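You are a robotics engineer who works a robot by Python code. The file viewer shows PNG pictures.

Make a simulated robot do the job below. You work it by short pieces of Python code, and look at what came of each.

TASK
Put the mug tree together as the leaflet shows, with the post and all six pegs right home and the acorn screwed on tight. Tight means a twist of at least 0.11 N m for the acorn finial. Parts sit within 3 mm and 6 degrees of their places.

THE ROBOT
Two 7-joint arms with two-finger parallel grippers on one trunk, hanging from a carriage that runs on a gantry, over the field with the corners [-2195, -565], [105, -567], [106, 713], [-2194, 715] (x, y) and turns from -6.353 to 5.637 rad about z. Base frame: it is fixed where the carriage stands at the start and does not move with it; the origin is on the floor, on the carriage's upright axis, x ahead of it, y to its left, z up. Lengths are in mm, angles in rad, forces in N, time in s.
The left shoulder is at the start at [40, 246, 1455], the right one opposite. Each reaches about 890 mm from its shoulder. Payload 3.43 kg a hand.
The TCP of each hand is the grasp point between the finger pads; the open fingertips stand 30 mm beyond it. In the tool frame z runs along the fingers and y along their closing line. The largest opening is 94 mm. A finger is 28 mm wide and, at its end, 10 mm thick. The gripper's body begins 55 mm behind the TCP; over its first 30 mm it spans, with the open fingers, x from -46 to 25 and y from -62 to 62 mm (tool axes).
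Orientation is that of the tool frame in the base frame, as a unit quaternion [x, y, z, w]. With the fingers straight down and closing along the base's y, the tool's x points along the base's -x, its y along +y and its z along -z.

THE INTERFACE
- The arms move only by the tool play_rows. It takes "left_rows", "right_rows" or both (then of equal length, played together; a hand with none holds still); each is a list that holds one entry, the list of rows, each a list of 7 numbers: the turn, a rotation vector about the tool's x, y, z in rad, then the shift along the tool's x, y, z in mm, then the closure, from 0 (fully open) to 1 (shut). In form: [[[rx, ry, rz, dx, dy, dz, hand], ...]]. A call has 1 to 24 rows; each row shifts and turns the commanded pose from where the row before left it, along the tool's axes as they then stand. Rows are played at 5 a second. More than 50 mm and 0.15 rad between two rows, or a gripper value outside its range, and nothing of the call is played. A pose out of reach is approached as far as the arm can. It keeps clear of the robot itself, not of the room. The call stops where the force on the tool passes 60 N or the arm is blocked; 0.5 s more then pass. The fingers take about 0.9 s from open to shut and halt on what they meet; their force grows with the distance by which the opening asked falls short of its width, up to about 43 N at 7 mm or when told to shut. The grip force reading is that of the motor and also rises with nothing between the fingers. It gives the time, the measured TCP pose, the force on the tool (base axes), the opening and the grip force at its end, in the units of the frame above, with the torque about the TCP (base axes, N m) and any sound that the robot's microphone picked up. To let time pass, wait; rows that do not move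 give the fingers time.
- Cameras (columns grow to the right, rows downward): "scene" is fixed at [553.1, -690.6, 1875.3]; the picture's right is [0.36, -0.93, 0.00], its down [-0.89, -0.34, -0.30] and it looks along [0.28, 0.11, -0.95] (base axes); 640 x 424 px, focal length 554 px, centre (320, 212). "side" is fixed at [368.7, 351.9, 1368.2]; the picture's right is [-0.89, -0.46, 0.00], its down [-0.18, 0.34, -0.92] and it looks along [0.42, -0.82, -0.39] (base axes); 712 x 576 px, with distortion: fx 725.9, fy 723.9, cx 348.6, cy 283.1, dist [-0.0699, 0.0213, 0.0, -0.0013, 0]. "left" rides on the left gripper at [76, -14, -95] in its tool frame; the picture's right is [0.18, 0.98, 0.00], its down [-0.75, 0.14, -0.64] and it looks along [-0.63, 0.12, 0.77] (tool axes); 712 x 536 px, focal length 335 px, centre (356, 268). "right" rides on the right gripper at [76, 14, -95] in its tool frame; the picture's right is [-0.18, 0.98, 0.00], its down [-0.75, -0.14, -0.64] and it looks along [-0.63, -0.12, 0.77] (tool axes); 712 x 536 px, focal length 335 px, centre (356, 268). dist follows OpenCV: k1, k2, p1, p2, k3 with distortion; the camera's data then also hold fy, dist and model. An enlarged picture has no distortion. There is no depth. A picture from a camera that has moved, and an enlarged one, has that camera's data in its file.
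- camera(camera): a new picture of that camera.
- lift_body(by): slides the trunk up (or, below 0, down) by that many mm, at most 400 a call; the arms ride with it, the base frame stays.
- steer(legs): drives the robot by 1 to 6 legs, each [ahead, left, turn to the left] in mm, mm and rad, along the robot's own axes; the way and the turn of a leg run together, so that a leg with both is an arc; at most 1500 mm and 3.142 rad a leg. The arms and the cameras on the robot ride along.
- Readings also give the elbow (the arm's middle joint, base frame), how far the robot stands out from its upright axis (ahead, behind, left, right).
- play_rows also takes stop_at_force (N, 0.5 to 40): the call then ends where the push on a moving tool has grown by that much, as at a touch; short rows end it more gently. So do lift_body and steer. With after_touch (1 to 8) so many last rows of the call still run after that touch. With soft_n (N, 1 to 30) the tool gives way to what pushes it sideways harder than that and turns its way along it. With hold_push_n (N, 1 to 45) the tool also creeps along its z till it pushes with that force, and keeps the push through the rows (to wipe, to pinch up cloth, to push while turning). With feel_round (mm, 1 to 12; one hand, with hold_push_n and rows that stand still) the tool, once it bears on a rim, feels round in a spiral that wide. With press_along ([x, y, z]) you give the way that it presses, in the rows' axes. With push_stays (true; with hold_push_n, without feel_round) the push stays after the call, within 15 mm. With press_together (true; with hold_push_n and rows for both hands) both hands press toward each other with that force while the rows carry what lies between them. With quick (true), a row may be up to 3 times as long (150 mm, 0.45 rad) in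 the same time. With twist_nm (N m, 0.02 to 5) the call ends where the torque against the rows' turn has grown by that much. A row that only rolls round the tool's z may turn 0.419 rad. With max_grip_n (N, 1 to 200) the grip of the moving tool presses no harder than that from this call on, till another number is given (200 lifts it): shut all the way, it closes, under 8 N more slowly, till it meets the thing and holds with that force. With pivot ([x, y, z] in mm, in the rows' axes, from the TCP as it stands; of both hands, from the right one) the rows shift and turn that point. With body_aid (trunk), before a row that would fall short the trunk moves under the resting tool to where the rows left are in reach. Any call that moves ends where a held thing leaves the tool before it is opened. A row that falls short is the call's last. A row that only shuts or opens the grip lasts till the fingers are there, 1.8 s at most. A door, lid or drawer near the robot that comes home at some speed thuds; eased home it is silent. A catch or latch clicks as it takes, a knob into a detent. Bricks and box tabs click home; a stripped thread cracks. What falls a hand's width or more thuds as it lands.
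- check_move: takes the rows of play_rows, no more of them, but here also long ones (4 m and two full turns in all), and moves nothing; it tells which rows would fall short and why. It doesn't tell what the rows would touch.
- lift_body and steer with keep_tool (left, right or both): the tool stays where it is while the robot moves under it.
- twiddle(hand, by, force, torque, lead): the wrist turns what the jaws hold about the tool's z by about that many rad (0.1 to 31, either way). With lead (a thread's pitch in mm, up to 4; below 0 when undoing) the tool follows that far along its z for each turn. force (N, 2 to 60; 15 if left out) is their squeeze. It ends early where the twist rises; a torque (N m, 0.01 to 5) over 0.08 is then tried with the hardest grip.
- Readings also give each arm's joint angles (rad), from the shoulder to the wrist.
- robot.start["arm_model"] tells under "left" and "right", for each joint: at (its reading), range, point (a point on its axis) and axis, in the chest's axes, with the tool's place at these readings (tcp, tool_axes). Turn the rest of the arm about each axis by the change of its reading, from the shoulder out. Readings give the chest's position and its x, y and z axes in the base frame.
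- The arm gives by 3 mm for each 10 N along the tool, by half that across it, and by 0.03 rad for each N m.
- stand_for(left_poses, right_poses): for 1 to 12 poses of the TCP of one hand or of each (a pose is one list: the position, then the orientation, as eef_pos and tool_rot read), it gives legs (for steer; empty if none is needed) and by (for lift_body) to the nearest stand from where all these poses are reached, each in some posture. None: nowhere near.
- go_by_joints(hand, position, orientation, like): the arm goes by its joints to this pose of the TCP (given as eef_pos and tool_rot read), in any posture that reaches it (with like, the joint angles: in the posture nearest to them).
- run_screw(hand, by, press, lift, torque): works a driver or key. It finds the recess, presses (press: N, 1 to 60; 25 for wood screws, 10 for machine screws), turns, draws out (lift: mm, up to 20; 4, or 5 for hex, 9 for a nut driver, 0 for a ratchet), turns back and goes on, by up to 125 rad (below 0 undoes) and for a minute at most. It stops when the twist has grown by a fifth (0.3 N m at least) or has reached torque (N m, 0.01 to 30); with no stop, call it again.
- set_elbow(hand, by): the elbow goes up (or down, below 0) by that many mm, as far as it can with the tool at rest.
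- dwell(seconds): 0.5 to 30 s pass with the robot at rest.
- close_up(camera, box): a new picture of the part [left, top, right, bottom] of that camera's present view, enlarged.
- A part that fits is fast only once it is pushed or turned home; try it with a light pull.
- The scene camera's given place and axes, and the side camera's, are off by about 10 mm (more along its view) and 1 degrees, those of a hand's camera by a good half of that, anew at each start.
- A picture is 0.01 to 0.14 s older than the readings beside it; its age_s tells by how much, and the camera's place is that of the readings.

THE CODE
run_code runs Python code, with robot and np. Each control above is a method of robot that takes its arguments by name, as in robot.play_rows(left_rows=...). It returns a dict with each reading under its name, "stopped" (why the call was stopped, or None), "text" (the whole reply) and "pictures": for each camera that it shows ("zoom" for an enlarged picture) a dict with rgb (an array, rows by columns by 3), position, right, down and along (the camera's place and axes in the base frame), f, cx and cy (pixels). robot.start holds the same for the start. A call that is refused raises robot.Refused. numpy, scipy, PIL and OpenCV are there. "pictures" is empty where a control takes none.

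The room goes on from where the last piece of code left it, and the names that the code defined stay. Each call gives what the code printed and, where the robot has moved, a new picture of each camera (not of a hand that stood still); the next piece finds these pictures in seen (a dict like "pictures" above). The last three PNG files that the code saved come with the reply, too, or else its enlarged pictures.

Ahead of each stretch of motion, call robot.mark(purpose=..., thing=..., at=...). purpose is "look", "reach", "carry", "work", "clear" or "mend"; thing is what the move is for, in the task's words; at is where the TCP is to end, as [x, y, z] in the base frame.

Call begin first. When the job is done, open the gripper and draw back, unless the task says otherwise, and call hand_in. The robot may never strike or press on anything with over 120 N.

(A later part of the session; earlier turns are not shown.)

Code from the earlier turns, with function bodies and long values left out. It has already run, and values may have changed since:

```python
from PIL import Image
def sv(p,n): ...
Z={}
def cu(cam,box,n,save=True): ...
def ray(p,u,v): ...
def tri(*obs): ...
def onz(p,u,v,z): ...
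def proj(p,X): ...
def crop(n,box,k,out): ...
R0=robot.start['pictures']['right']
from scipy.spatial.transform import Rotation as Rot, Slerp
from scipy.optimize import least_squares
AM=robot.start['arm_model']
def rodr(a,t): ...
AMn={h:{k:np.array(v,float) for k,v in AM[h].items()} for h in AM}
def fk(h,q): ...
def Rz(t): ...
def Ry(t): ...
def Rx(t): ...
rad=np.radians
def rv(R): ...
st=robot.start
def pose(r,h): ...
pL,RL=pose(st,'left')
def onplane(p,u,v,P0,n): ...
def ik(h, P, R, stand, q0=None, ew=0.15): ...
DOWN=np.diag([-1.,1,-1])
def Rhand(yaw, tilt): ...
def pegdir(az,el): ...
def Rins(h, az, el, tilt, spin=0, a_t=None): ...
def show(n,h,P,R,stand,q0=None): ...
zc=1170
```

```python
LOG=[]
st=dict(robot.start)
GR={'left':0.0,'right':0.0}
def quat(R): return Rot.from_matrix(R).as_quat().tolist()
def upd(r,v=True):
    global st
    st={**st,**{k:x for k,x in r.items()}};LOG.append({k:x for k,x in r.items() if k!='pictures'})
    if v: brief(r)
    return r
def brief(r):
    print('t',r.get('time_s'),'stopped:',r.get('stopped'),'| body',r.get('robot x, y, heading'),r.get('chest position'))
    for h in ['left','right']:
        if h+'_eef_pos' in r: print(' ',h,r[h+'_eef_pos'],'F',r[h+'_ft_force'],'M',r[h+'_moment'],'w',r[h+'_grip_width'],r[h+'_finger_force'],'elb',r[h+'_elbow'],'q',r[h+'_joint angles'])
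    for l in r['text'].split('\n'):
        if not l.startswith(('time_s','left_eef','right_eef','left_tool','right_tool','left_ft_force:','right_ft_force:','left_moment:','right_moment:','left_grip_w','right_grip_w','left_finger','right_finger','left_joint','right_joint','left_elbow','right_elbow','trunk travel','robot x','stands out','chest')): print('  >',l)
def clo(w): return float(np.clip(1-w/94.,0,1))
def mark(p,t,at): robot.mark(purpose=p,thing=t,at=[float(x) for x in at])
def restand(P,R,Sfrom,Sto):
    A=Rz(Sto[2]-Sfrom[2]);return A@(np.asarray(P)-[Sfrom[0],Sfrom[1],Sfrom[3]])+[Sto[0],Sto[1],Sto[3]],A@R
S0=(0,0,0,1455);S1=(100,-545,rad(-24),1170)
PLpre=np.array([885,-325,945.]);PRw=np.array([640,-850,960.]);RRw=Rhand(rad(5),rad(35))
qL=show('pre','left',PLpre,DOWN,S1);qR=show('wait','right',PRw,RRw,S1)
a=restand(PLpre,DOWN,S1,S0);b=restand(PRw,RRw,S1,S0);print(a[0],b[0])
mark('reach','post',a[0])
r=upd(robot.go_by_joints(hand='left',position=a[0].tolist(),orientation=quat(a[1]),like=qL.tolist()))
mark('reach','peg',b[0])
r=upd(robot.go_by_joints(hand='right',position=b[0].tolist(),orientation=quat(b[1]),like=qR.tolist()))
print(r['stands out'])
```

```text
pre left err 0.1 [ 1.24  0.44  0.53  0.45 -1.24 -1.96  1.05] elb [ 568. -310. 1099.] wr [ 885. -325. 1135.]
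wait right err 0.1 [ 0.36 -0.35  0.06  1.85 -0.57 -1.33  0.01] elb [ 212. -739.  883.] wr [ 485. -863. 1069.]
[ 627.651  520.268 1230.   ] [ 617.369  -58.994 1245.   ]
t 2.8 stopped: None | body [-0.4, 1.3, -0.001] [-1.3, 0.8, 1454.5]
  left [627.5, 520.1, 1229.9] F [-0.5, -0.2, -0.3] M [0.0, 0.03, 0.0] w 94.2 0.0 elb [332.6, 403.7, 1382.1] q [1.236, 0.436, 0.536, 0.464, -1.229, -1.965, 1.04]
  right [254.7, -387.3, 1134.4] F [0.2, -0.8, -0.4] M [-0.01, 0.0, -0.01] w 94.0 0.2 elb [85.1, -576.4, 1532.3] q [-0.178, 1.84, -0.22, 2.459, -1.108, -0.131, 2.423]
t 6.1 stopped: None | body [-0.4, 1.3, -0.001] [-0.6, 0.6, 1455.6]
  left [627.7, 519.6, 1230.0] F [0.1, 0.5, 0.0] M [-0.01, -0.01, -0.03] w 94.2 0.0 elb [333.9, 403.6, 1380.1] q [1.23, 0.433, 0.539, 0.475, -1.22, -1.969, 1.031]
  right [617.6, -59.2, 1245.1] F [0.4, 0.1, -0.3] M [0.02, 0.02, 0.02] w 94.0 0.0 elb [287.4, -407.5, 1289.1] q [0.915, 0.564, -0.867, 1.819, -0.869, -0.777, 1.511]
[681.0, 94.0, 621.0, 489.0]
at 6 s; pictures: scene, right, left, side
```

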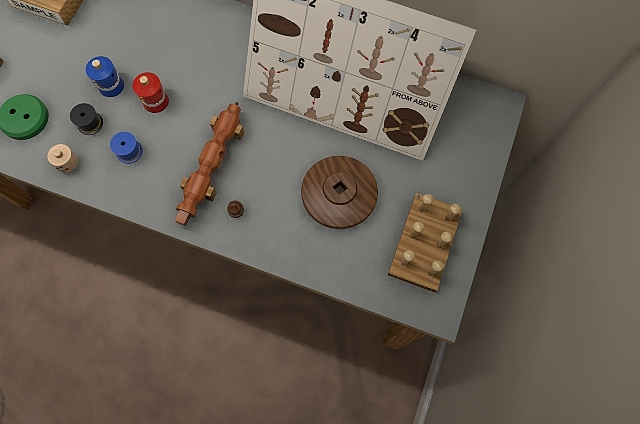

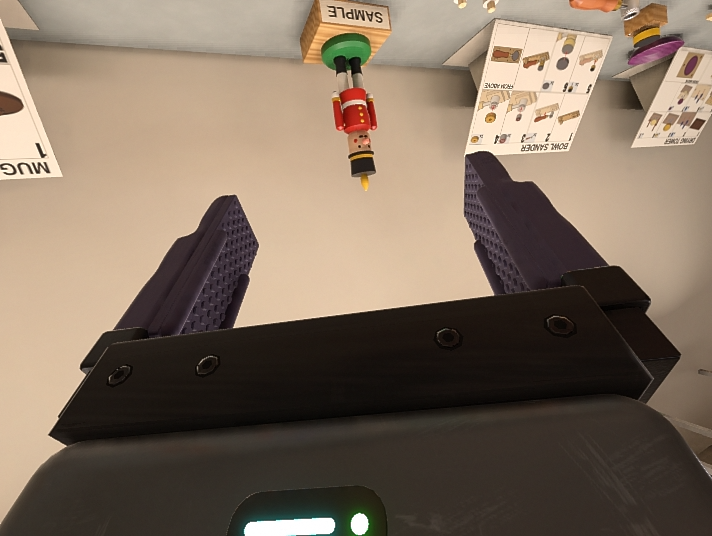

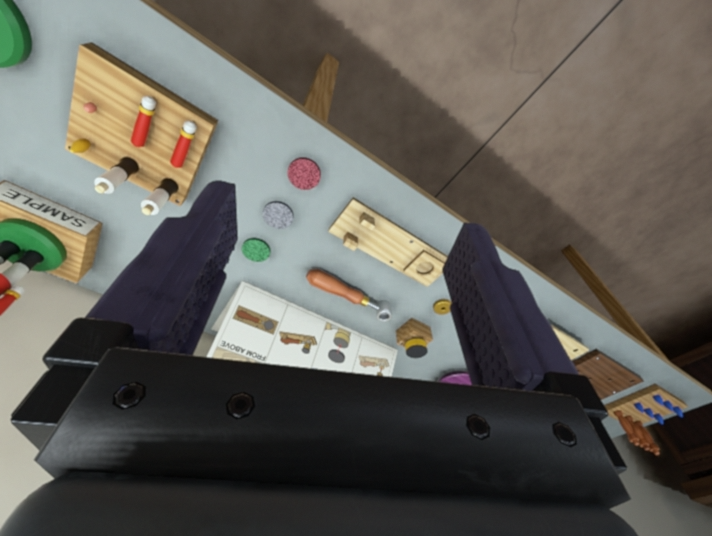

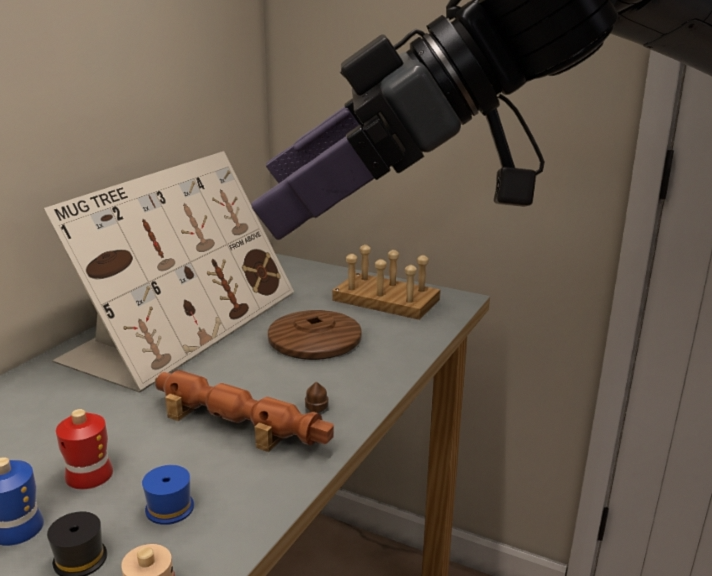

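```python
p=cu('side',[240,0,580,275],'hand1')
pR,RR=pose(st,'right')
print(proj(p,pR),proj(p,seen['right']['position']))
cu('right',[0,0,356,268],'r0a')
mark('reach','peg',pR)
r=upd(robot.set_elbow(hand='right',by=-125))
print(r['stands out'])
print(restand(r['right_elbow'],np.eye(3),S0,S1)[0])
```

```text
[130.198 375.355] [505.401 410.678]
t 7.9 stopped: None | body [-0.4, 1.3, -0.001] [-0.6, 0.6, 1455.5]
  left [628.0, 520.1, 1229.7] F [-0.1, -0.5, -0.9] M [-0.02, 0.04, -0.01] w 94.2 0.0 elb [333.9, 403.6, 1380.1] q [1.23, 0.433, 0.539, 0.475, -1.22, -1.969, 1.031]
  right [617.7, -59.1, 1244.9] F [0.7, 0.4, 0.2] M [0.0, 0.04, -0.02] w 94.0 0.0 elb [221.3, -228.6, 1168.4] q [0.473, -0.042, -0.096, 1.799, -1.007, -1.176, 0.738]
[681.0, 94.0, 621.0, 306.0]
[ 209.188 -843.847  883.4  ]
at 8 s; pictures: scene, side, hand1.png, r0a.png
```

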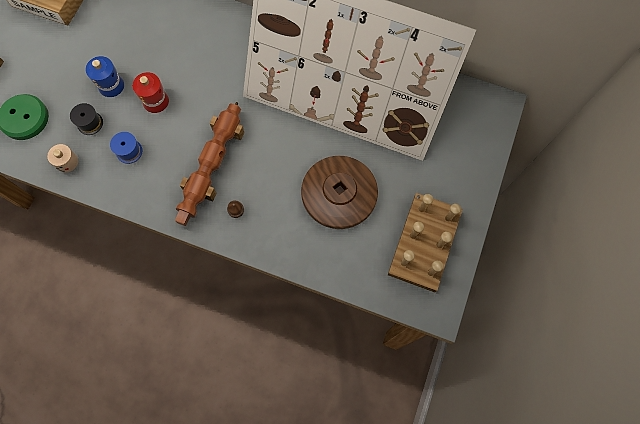

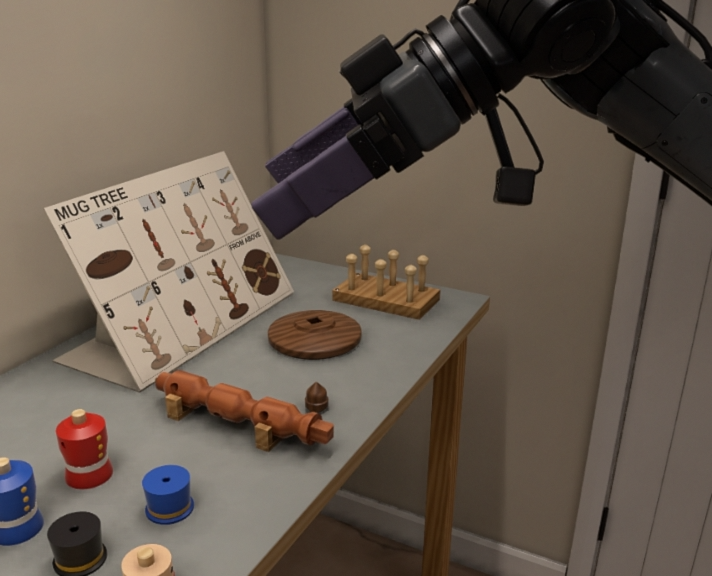

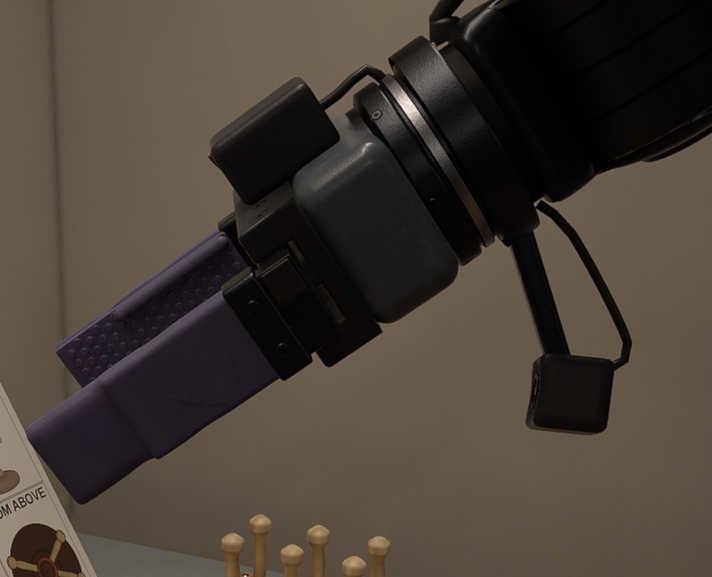

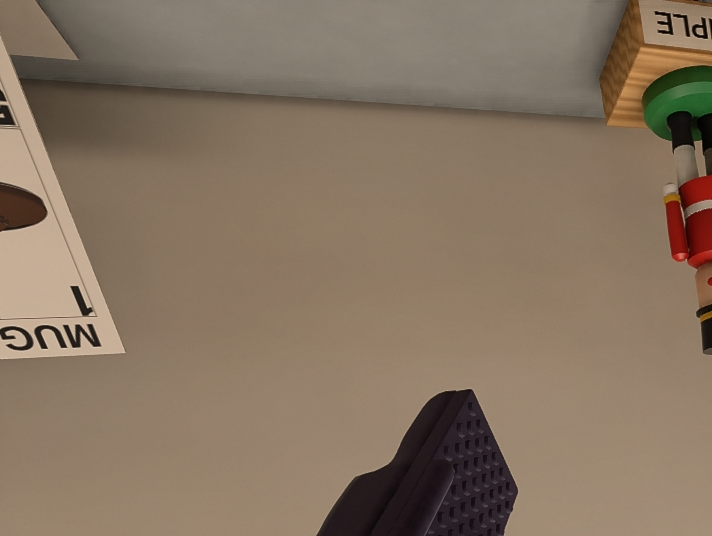

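```python
def leg_to(x,y,hd):
    x0,y0,h0=st['robot x, y, heading'];t=hd-h0
    d=Rz(-h0)[:2,:2]@np.array([x-x0,y-y0])
    if abs(t)>1e-4:
        V=np.array([[np.sin(t)/t,-(1-np.cos(t))/t],[(1-np.cos(t))/t,np.sin(t)/t]]);d=np.linalg.solve(V,d)
    return [float(d[0]),float(d[1]),float(t)]
lg=leg_to(100,-540,rad(-24));print(lg)
mark('reach','post',[885,-320,1230])
r=upd(robot.steer(legs=[lg]))
for c in ['left','right']:
    Z[c+'1']=robot.camera(camera=c)['pictures'][c]
```

```text
[212.54599204550837, -512.2102157819812, -0.4178790204786391]
t 11.1 stopped: None | body [100.7, -542.4, -0.419] [100.5, -539.4, 1455.8]
  left [885.7, -320.4, 1230.5] F [-0.3, -0.5, -0.1] M [-0.03, -0.02, 0.0] w 94.2 0.1 elb [568.6, -308.1, 1382.8] q [1.232, 0.433, 0.539, 0.475, -1.22, -1.97, 1.031]
  right [639.8, -845.3, 1244.9] F [0.1, 0.4, -0.5] M [0.0, 0.0, -0.01] w 94.0 0.1 elb [208.4, -840.4, 1169.7] q [0.473, -0.04, -0.098, 1.799, -1.007, -1.176, 0.74]
at 11 s; pictures: scene, right, left, side
```

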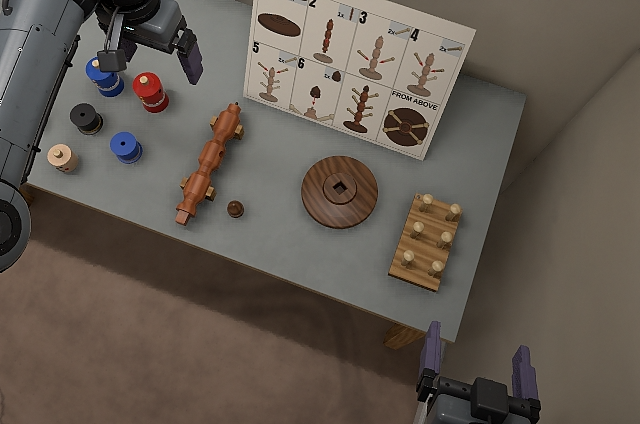

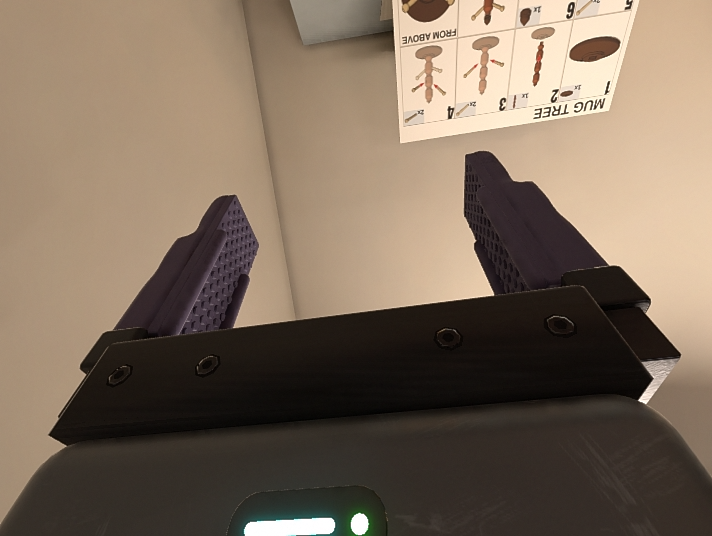

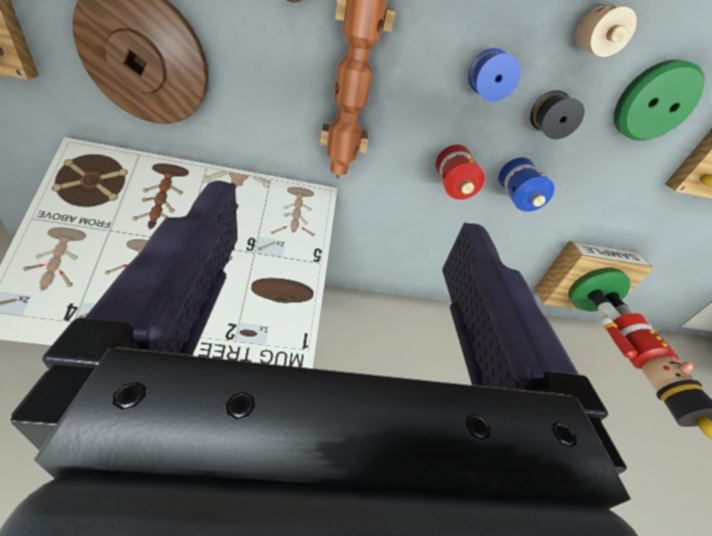

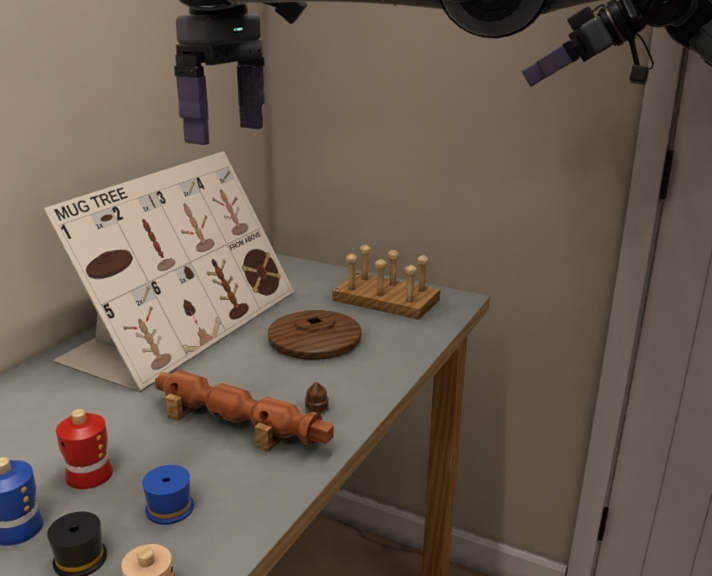

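```python
import time, cv2
SZ={'scene':(640,424),'side':(712,576),'left':(712,536),'right':(712,536)}
STOP={}
def cu(cam,box,n,save=True):
    r=robot.close_up(camera=cam,box=[float(b) for b in box]); p=r['pictures']['zoom']; p['cam']=cam; p['stop']=len(LOG); Z[n]=p
    if save: sv(p,n+'.png')
    return p
for n,p in Z.items():
    if 'cam' not in p: p['cam']='scene' if abs(p['position'][0]-553.1)<.01 else 'side' if abs(p['position'][0]-368.7)<.01 else None
def mosaic(cam,box,k,n):
    W,H=SZ[cam];w,h=W/k,H/k
    xs=np.linspace(box[0],max(box[0],box[2]-w),int(np.ceil((box[2]-box[0]-w)/(w*.9)-1e-6))+1 if box[2]-box[0]>w else 1)
    ys=np.linspace(box[1],max(box[1],box[3]-h),int(np.ceil((box[3]-box[1]-h)/(h*.9)-1e-6))+1 if box[3]-box[1]>h else 1)
    T=[cu(cam,[int(min(x,W-w)),int(min(y,H-h)),int(min(x,W-w))+int(w),int(min(y,H-h))+int(h)],'_t',False) for y in ys for x in xs]
    f=T[0]['f']
    x0=min(-t['cx']/t['f'] for t in T);x1=max((W-t['cx'])/t['f'] for t in T);y0=min(-t['cy']/t['f'] for t in T);y1=max((H-t['cy'])/t['f'] for t in T)
    cx,cy=-x0*f,-y0*f;out=np.zeros((int((y1-y0)*f),int((x1-x0)*f),3),np.uint8)
    for t in T:
        s=f/t['f'];M=np.array([[s,0,cx-.5-s*(t['cx']-.5)],[0,s,cy-.5-s*(t['cy']-.5)]])
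        cv2.warpAffine(t['rgb'].astype('uint8'),M,out.shape[1::-1],out,cv2.INTER_LINEAR,cv2.BORDER_TRANSPARENT)
    p={**T[0],'rgb':out,'cx':cx,'cy':cy};Z[n]=p;return p
t0=time.time()
r=robot.close_up(camera='left',box=[0,0,178,134]);print(r.keys(),r['text']);print(time.time()-t0)
print({a:b for a,b in r['pictures']['zoom'].items() if a!='rgb'});print({a:b for a,b in Z['left1'].items() if a!='rgb'})
mosaic('left',[0,0,660,370],3,'L1');mosaic('right',[280,0,660,170],3,'R1')
mosaic('scene',[0,0,640,424],3,'S1');mosaic('side',[30,0,680,560],3,'D1')
print(time.time()-t0,[Z[n]['rgb'].shape for n in ['L1','R1','S1','D1']])
cu('side',[160,60,280,157],'d_L1');cu('side',[500,10,620,107],'d_R1');cu('scene',[410,310,546,400],'s_R1');cu('scene',[130,20,237,91],'s_L1',False)
```

```text
dict_keys(['stopped', 'text', '4.00 times; it has an f, cx and cy of its own', 'pictures']) 4.00 times; it has an f, cx and cy of its own
0.6272232532501221
{'position': array([ 809.6, -333.7, 1324.9]), 'right': array([-0.184,  0.983,  0.001]), 'down': array([0.754, 0.14 , 0.641]), 'along': array([ 0.63 ,  0.119, -0.767]), 'f': 1341.0, 'cx': 1424.0, 'cy': 1072.0, 'age_s': 0.118}
{'position': array([ 809.6, -333.7, 1324.9]), 'right': array([-0.184,  0.983,  0.001]), 'down': array([0.754, 0.14 , 0.641]), 'along': array([ 0.63 ,  0.119, -0.767]), 'f': 335.2, 'cx': 356.0, 'cy': 268.0, 'age_s': 0.118, 'cam': None}
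20.08283805847168 [(1109, 1979, 3), (536, 1138, 3), (1271, 1920, 3), (1672, 1934, 3)]
at 11 s; pictures: d_L1.png, d_R1.png, s_R1.png
```

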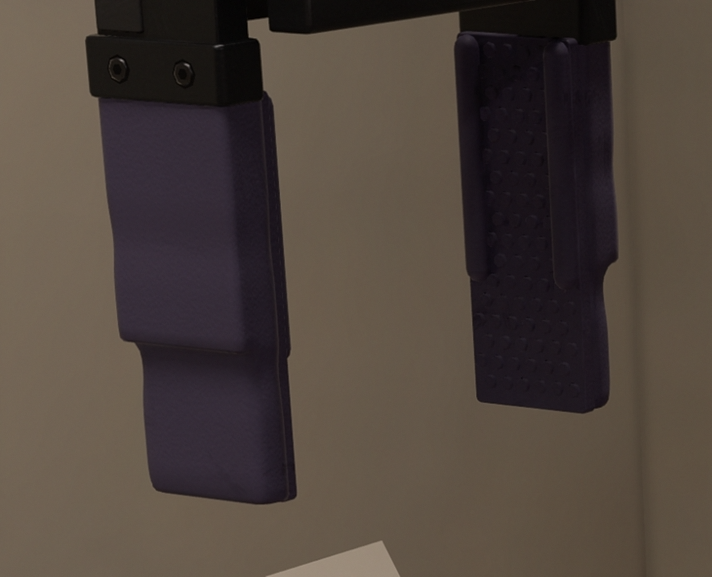

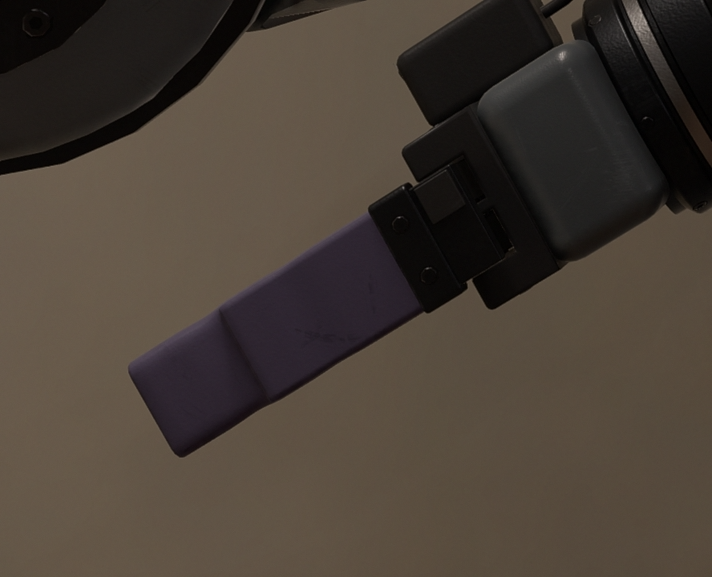

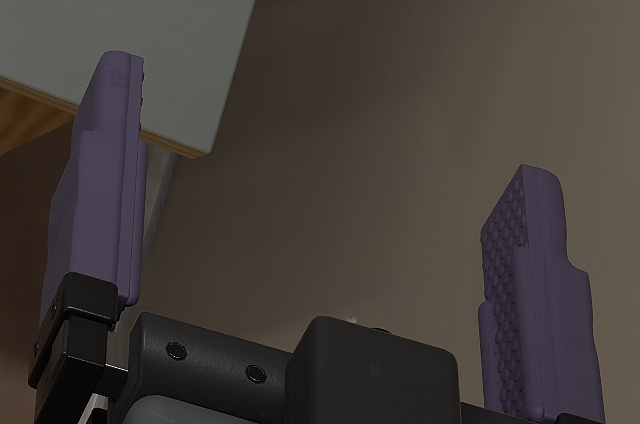

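```python
from PIL import ImageDraw
def enh(a,g=0.6):
    return (255*(np.asarray(a,float)/255)**g).astype('uint8')
def sheet(items,out,cols=2,g=0.7):
    ims=[Image.fromarray(enh(Z[n]['rgb'],g)) if isinstance(n,str) else n for n in items]
    w=max(i.width for i in ims);h=max(i.height for i in ims)
    S=Image.new('RGB',(w*min(cols,len(ims)),h*((len(ims)+cols-1)//cols)))
    for k,i in enumerate(ims): S.paste(i,(w*(k%cols),h*(k//cols)))
    S.save(out)
cu('left',[150,165,290,270],'lfa',False);cu('left',[400,200,540,305],'lfb',False)
cu('right',[170,175,310,280],'rfa',False);cu('right',[410,135,550,240],'rfb',False)
sheet(['lfa','lfb','rfa','rfb'],'o1.png',g=.5)
sheet(['s_L1'],'o2.png')
sv(Z['L1'],'o3.png')
```

```text
at 11 s; pictures: o1.png, o2.png, o3.png
```

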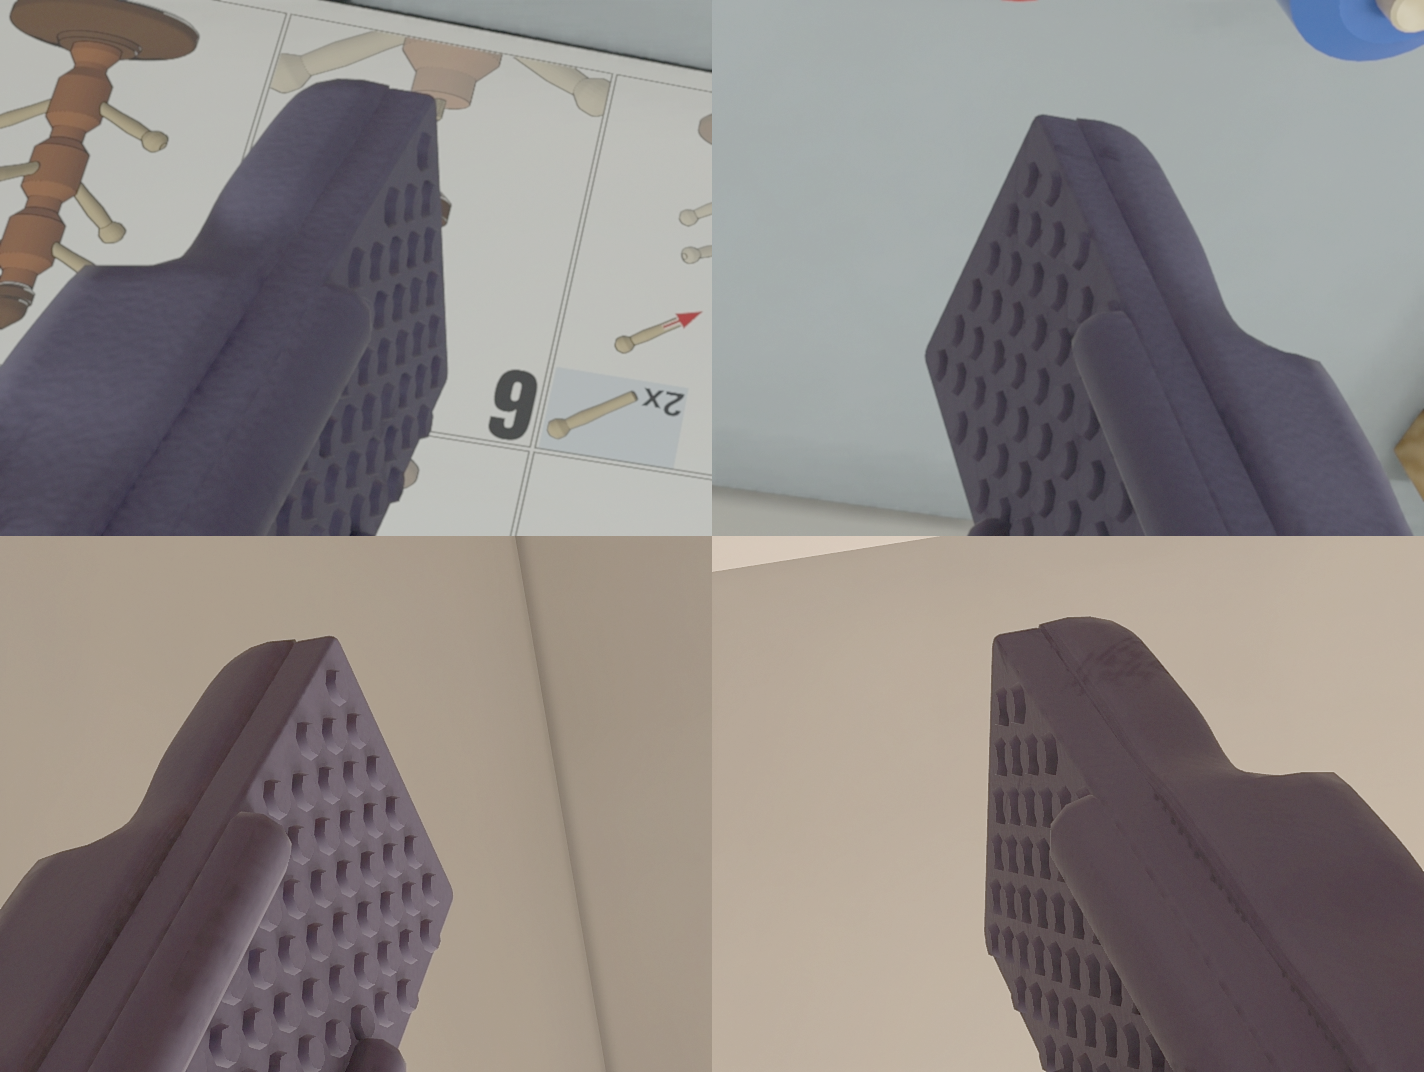

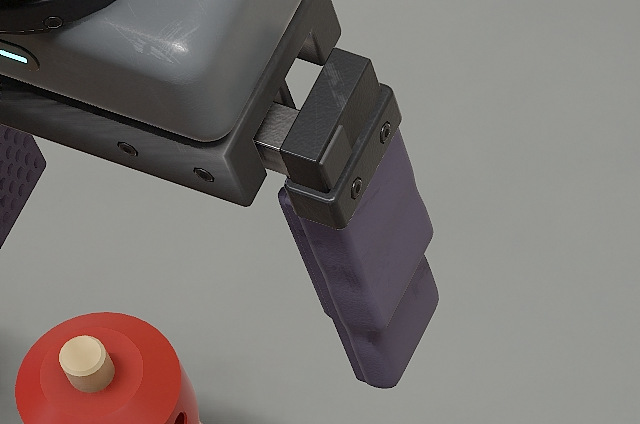

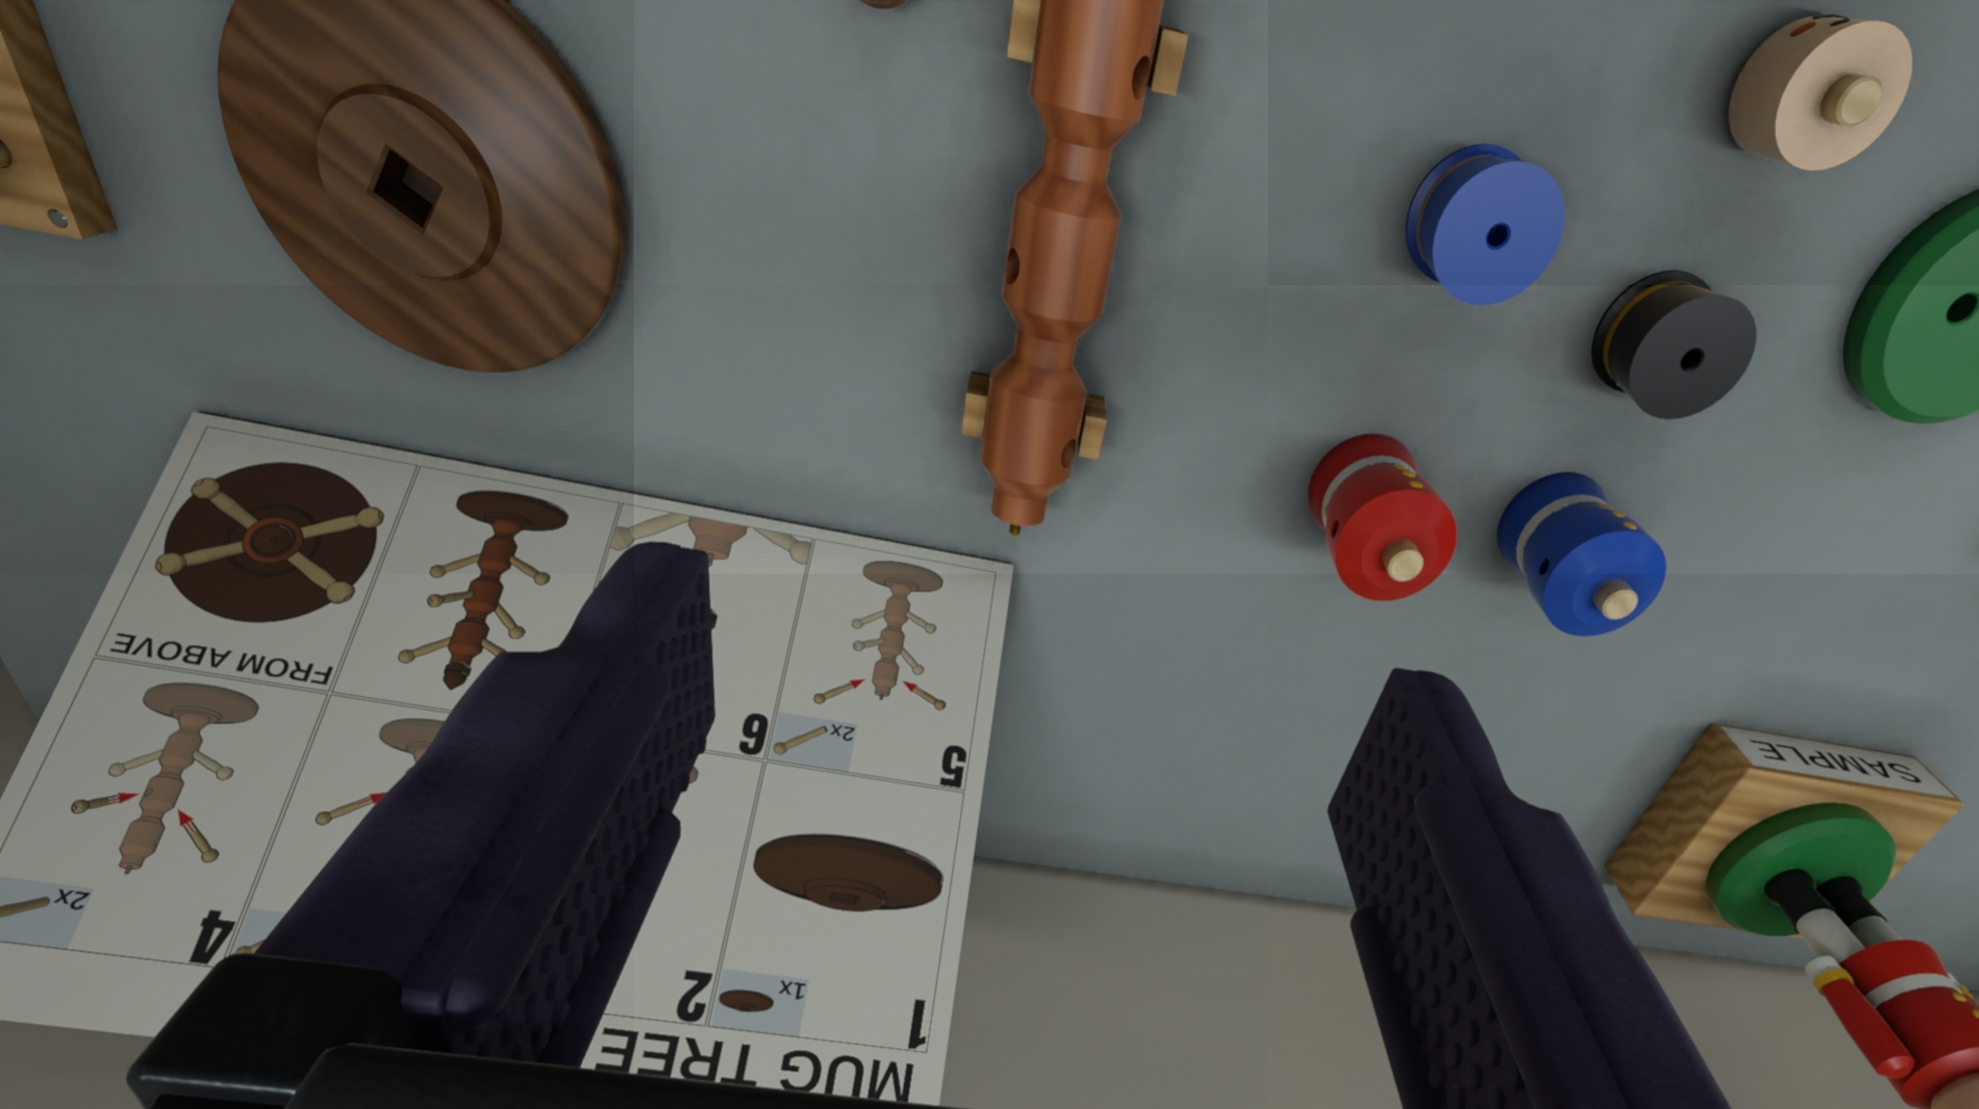

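```python
mark('reach','post',[885,-320,965])
r=upd(robot.lift_body(by=-265))
mosaic('left',[0,0,712,400],3,'L2');mosaic('right',[100,0,712,340],3,'R2')
cu('side',[160,230,280,327],'d_L2',False);cu('side',[490,140,610,237],'d_R2',False)
sv(Z['L2'],'o1.png');sv(Z['R2'],'o2.png');sheet(['d_L2','d_R2'],'o3.png')
```

```text
t 14.9 stopped: None | body [100.7, -542.8, -0.419] [100.4, -541.8, 1190.9]
  left [885.0, -321.5, 964.2] F [0.0, 0.6, -0.4] M [0.03, 0.02, -0.01] w 94.2 0.1 elb [567.3, -309.3, 1114.1] q [1.23, 0.431, 0.543, 0.475, -1.223, -1.974, 1.033]
  right [641.0, -845.9, 981.9] F [0.7, 0.5, -0.3] M [-0.03, 0.03, 0.02] w 94.0 0.0 elb [210.0, -841.7, 902.8] q [0.473, -0.04, -0.098, 1.798, -0.998, -1.176, 0.733]
at 15 s; pictures: scene, right, left, side, o2.png, o3.png
```

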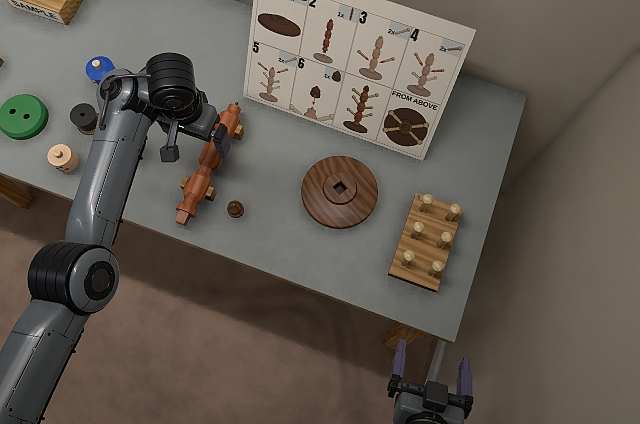

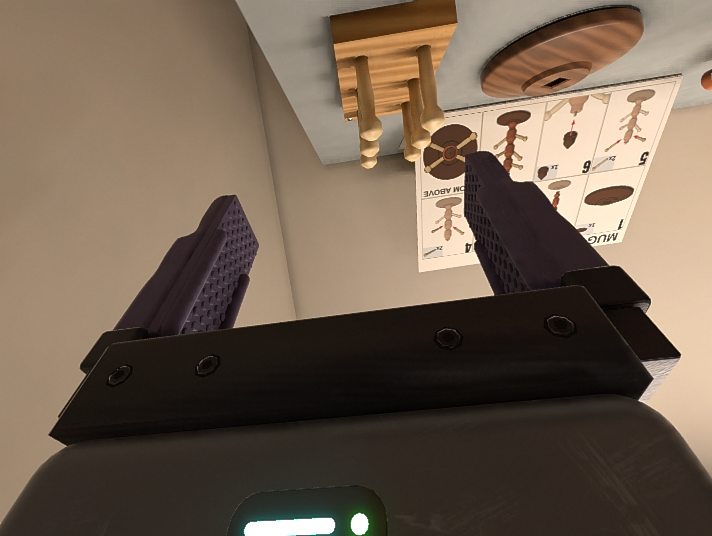

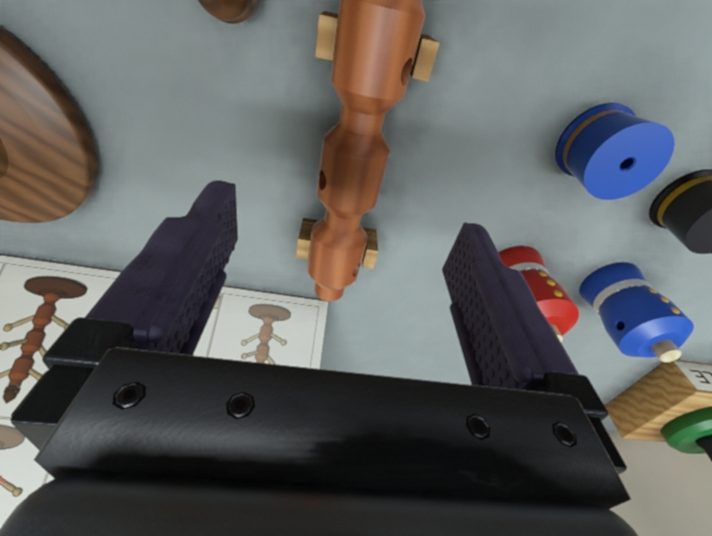

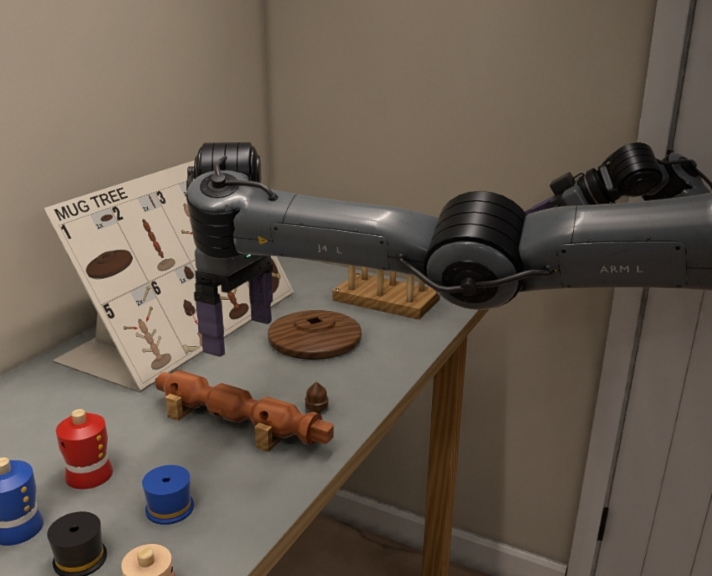

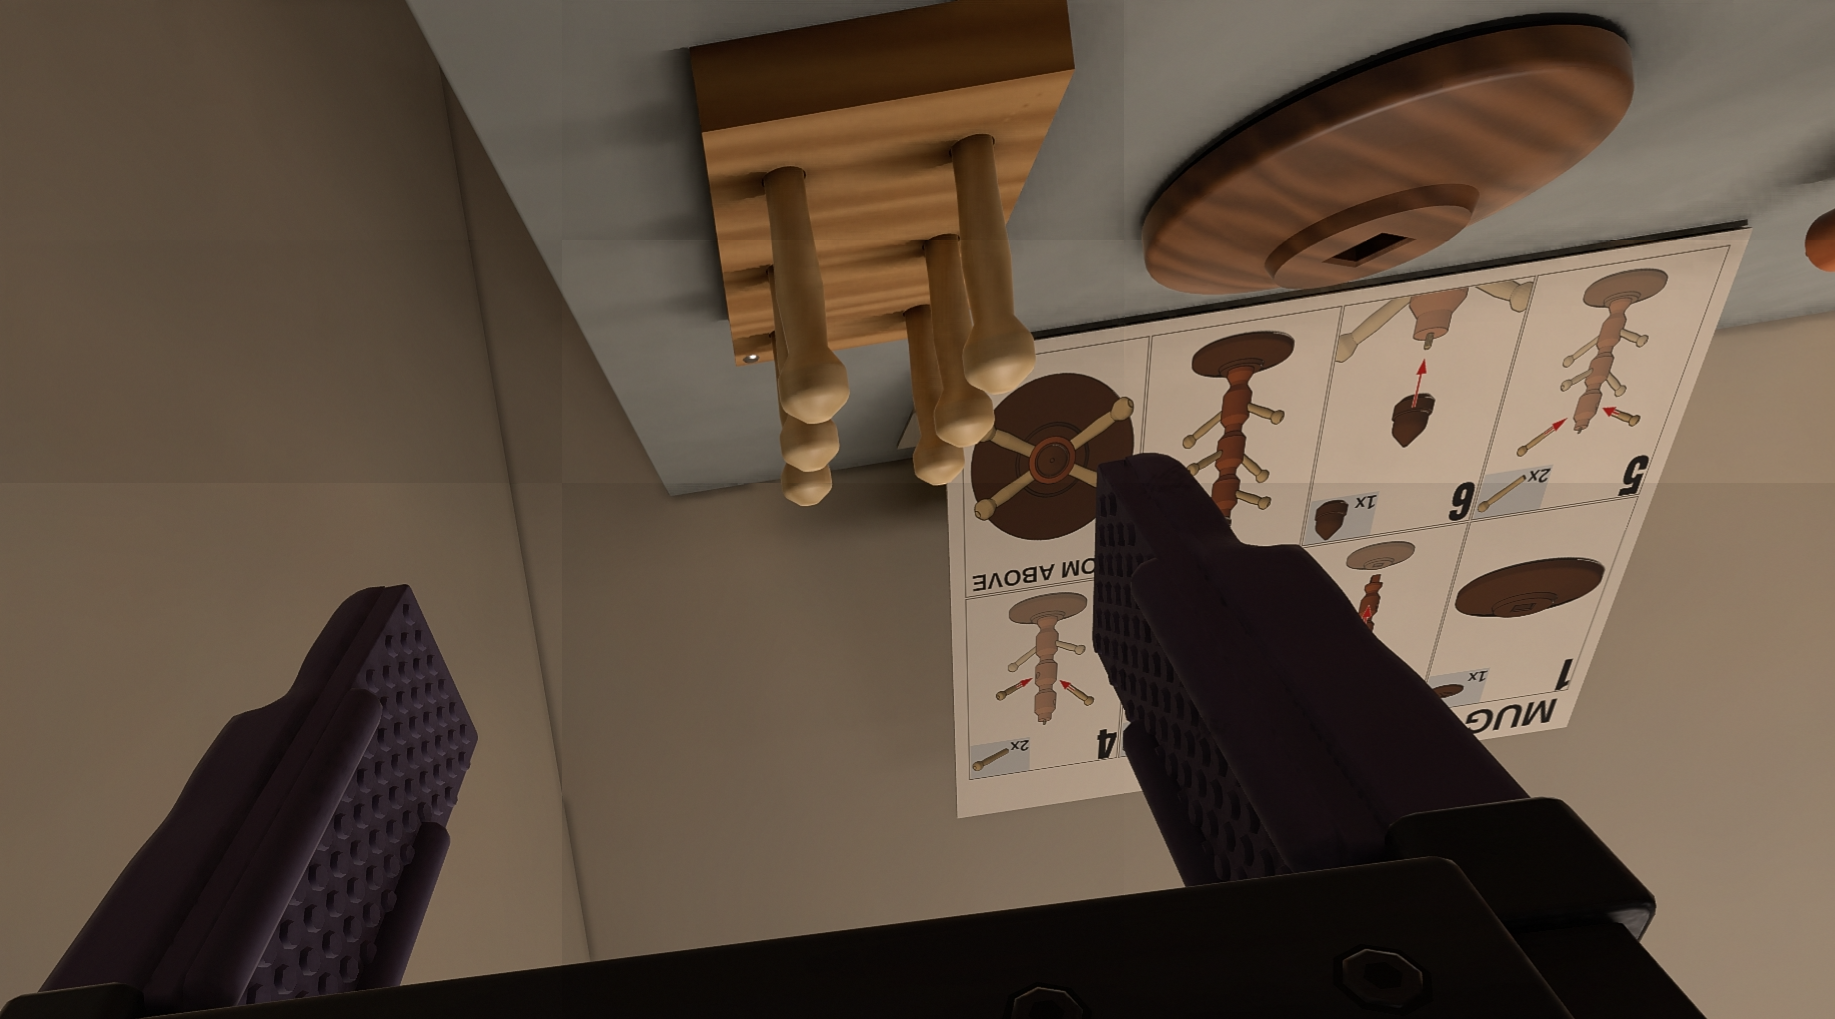

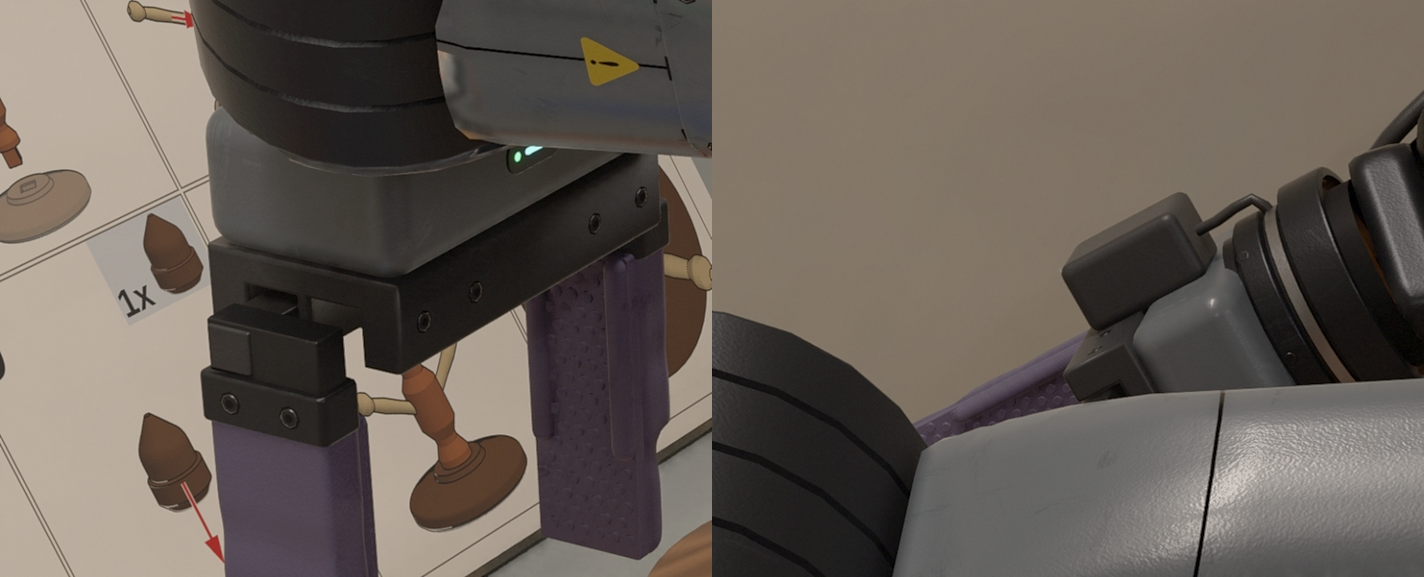

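```python
LO=np.array([1051.,-322,812]);LU=np.array([0,-1.,0]);LV=np.array([144,0,257.]);LV/=np.linalg.norm(LV)
def leafH(p,k=3):
    src=np.float32([[0,0],[1400,0],[1400,1050],[0,1050]])
    X=[LO+LU*(u/k-25)+LV*(325-v/k) for u,v in src]
    return cv2.getPerspectiveTransform(src,np.float32(proj(p,np.array(X))-.5))
def gray(p): return cv2.cvtColor(p['rgb'].astype('uint8'),cv2.COLOR_RGB2GRAY)
def rect(p,H): return cv2.warpPerspective(gray(p),H,(1400,1050),flags=cv2.WARP_INVERSE_MAP|cv2.INTER_CUBIC)
Href=leafH(Z['D1']);REF=rect(Z['D1'],Href)
msk=np.zeros_like(REF);msk[130:930,130:1250]=255
KP=cv2.goodFeaturesToTrack(cv2.GaussianBlur(REF,(0,0),2),70,0.01,60,mask=msk,blockSize=15).reshape(-1,2).astype(int)
sift=cv2.SIFT_create();kr,dr=sift.detectAndCompute(REF,msk)
def leafmatch(p):
    H=leafH(p);I=rect(p,H);k,d=sift.detectAndCompute(I,None)
    m=[a for a,b in cv2.BFMatcher().knnMatch(dr,d,2) if a.distance<.8*b.distance and np.hypot(*(np.array(kr[a.queryIdx].pt)-k[a.trainIdx].pt))<150]
    if len(m)<8: return {}
    G,inl=cv2.findHomography(np.float32([kr[a.queryIdx].pt for a in m]),np.float32([k[a.trainIdx].pt for a in m]),cv2.RANSAC,2.5)
    H=H@G;I=rect(p,H);out={};w=24;s=8
    for i,(u,v) in enumerate(KP):
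        c=cv2.matchTemplate(cv2.GaussianBlur(I[v-w-s:v+w+s+1,u-w-s:u+w+s+1],(0,0),1),cv2.GaussianBlur(REF,(0,0),1)[v-w:v+w+1,u-w:u+w+1],cv2.TM_CCOEFF_NORMED)
        _,mx,_,(a,b)=cv2.minMaxLoc(c)
        if mx>.88 and 0<a<2*s and 0<b<2*s:
            da=.5*(c[b,a-1]-c[b,a+1])/(c[b,a-1]-2*mx+c[b,a+1]);db=.5*(c[b-1,a]-c[b+1,a])/(c[b-1,a]-2*mx+c[b+1,a])
            x=H@[u+a+da-s,v+b+db-s,1];out['k%d'%i]=x[:2]/x[2]+.5
    return out
OBS=[]
for n in ['D1','S1','L1','R1','L2','R2']:
    o=leafmatch(Z[n]);print(n,len(o))
    OBS+=[(n,k,*uv,.5) for k,uv in o.items()]
sv(Z['L2'],'o1.png');sv(Z['S1'],'o2.png');sv(Z['D1'],'o3.png')
```

```text
D1 70
S1 64
L1 48
R1 46
L2 7
R2 47
at 15 s; pictures: o2.png, o3.png
```

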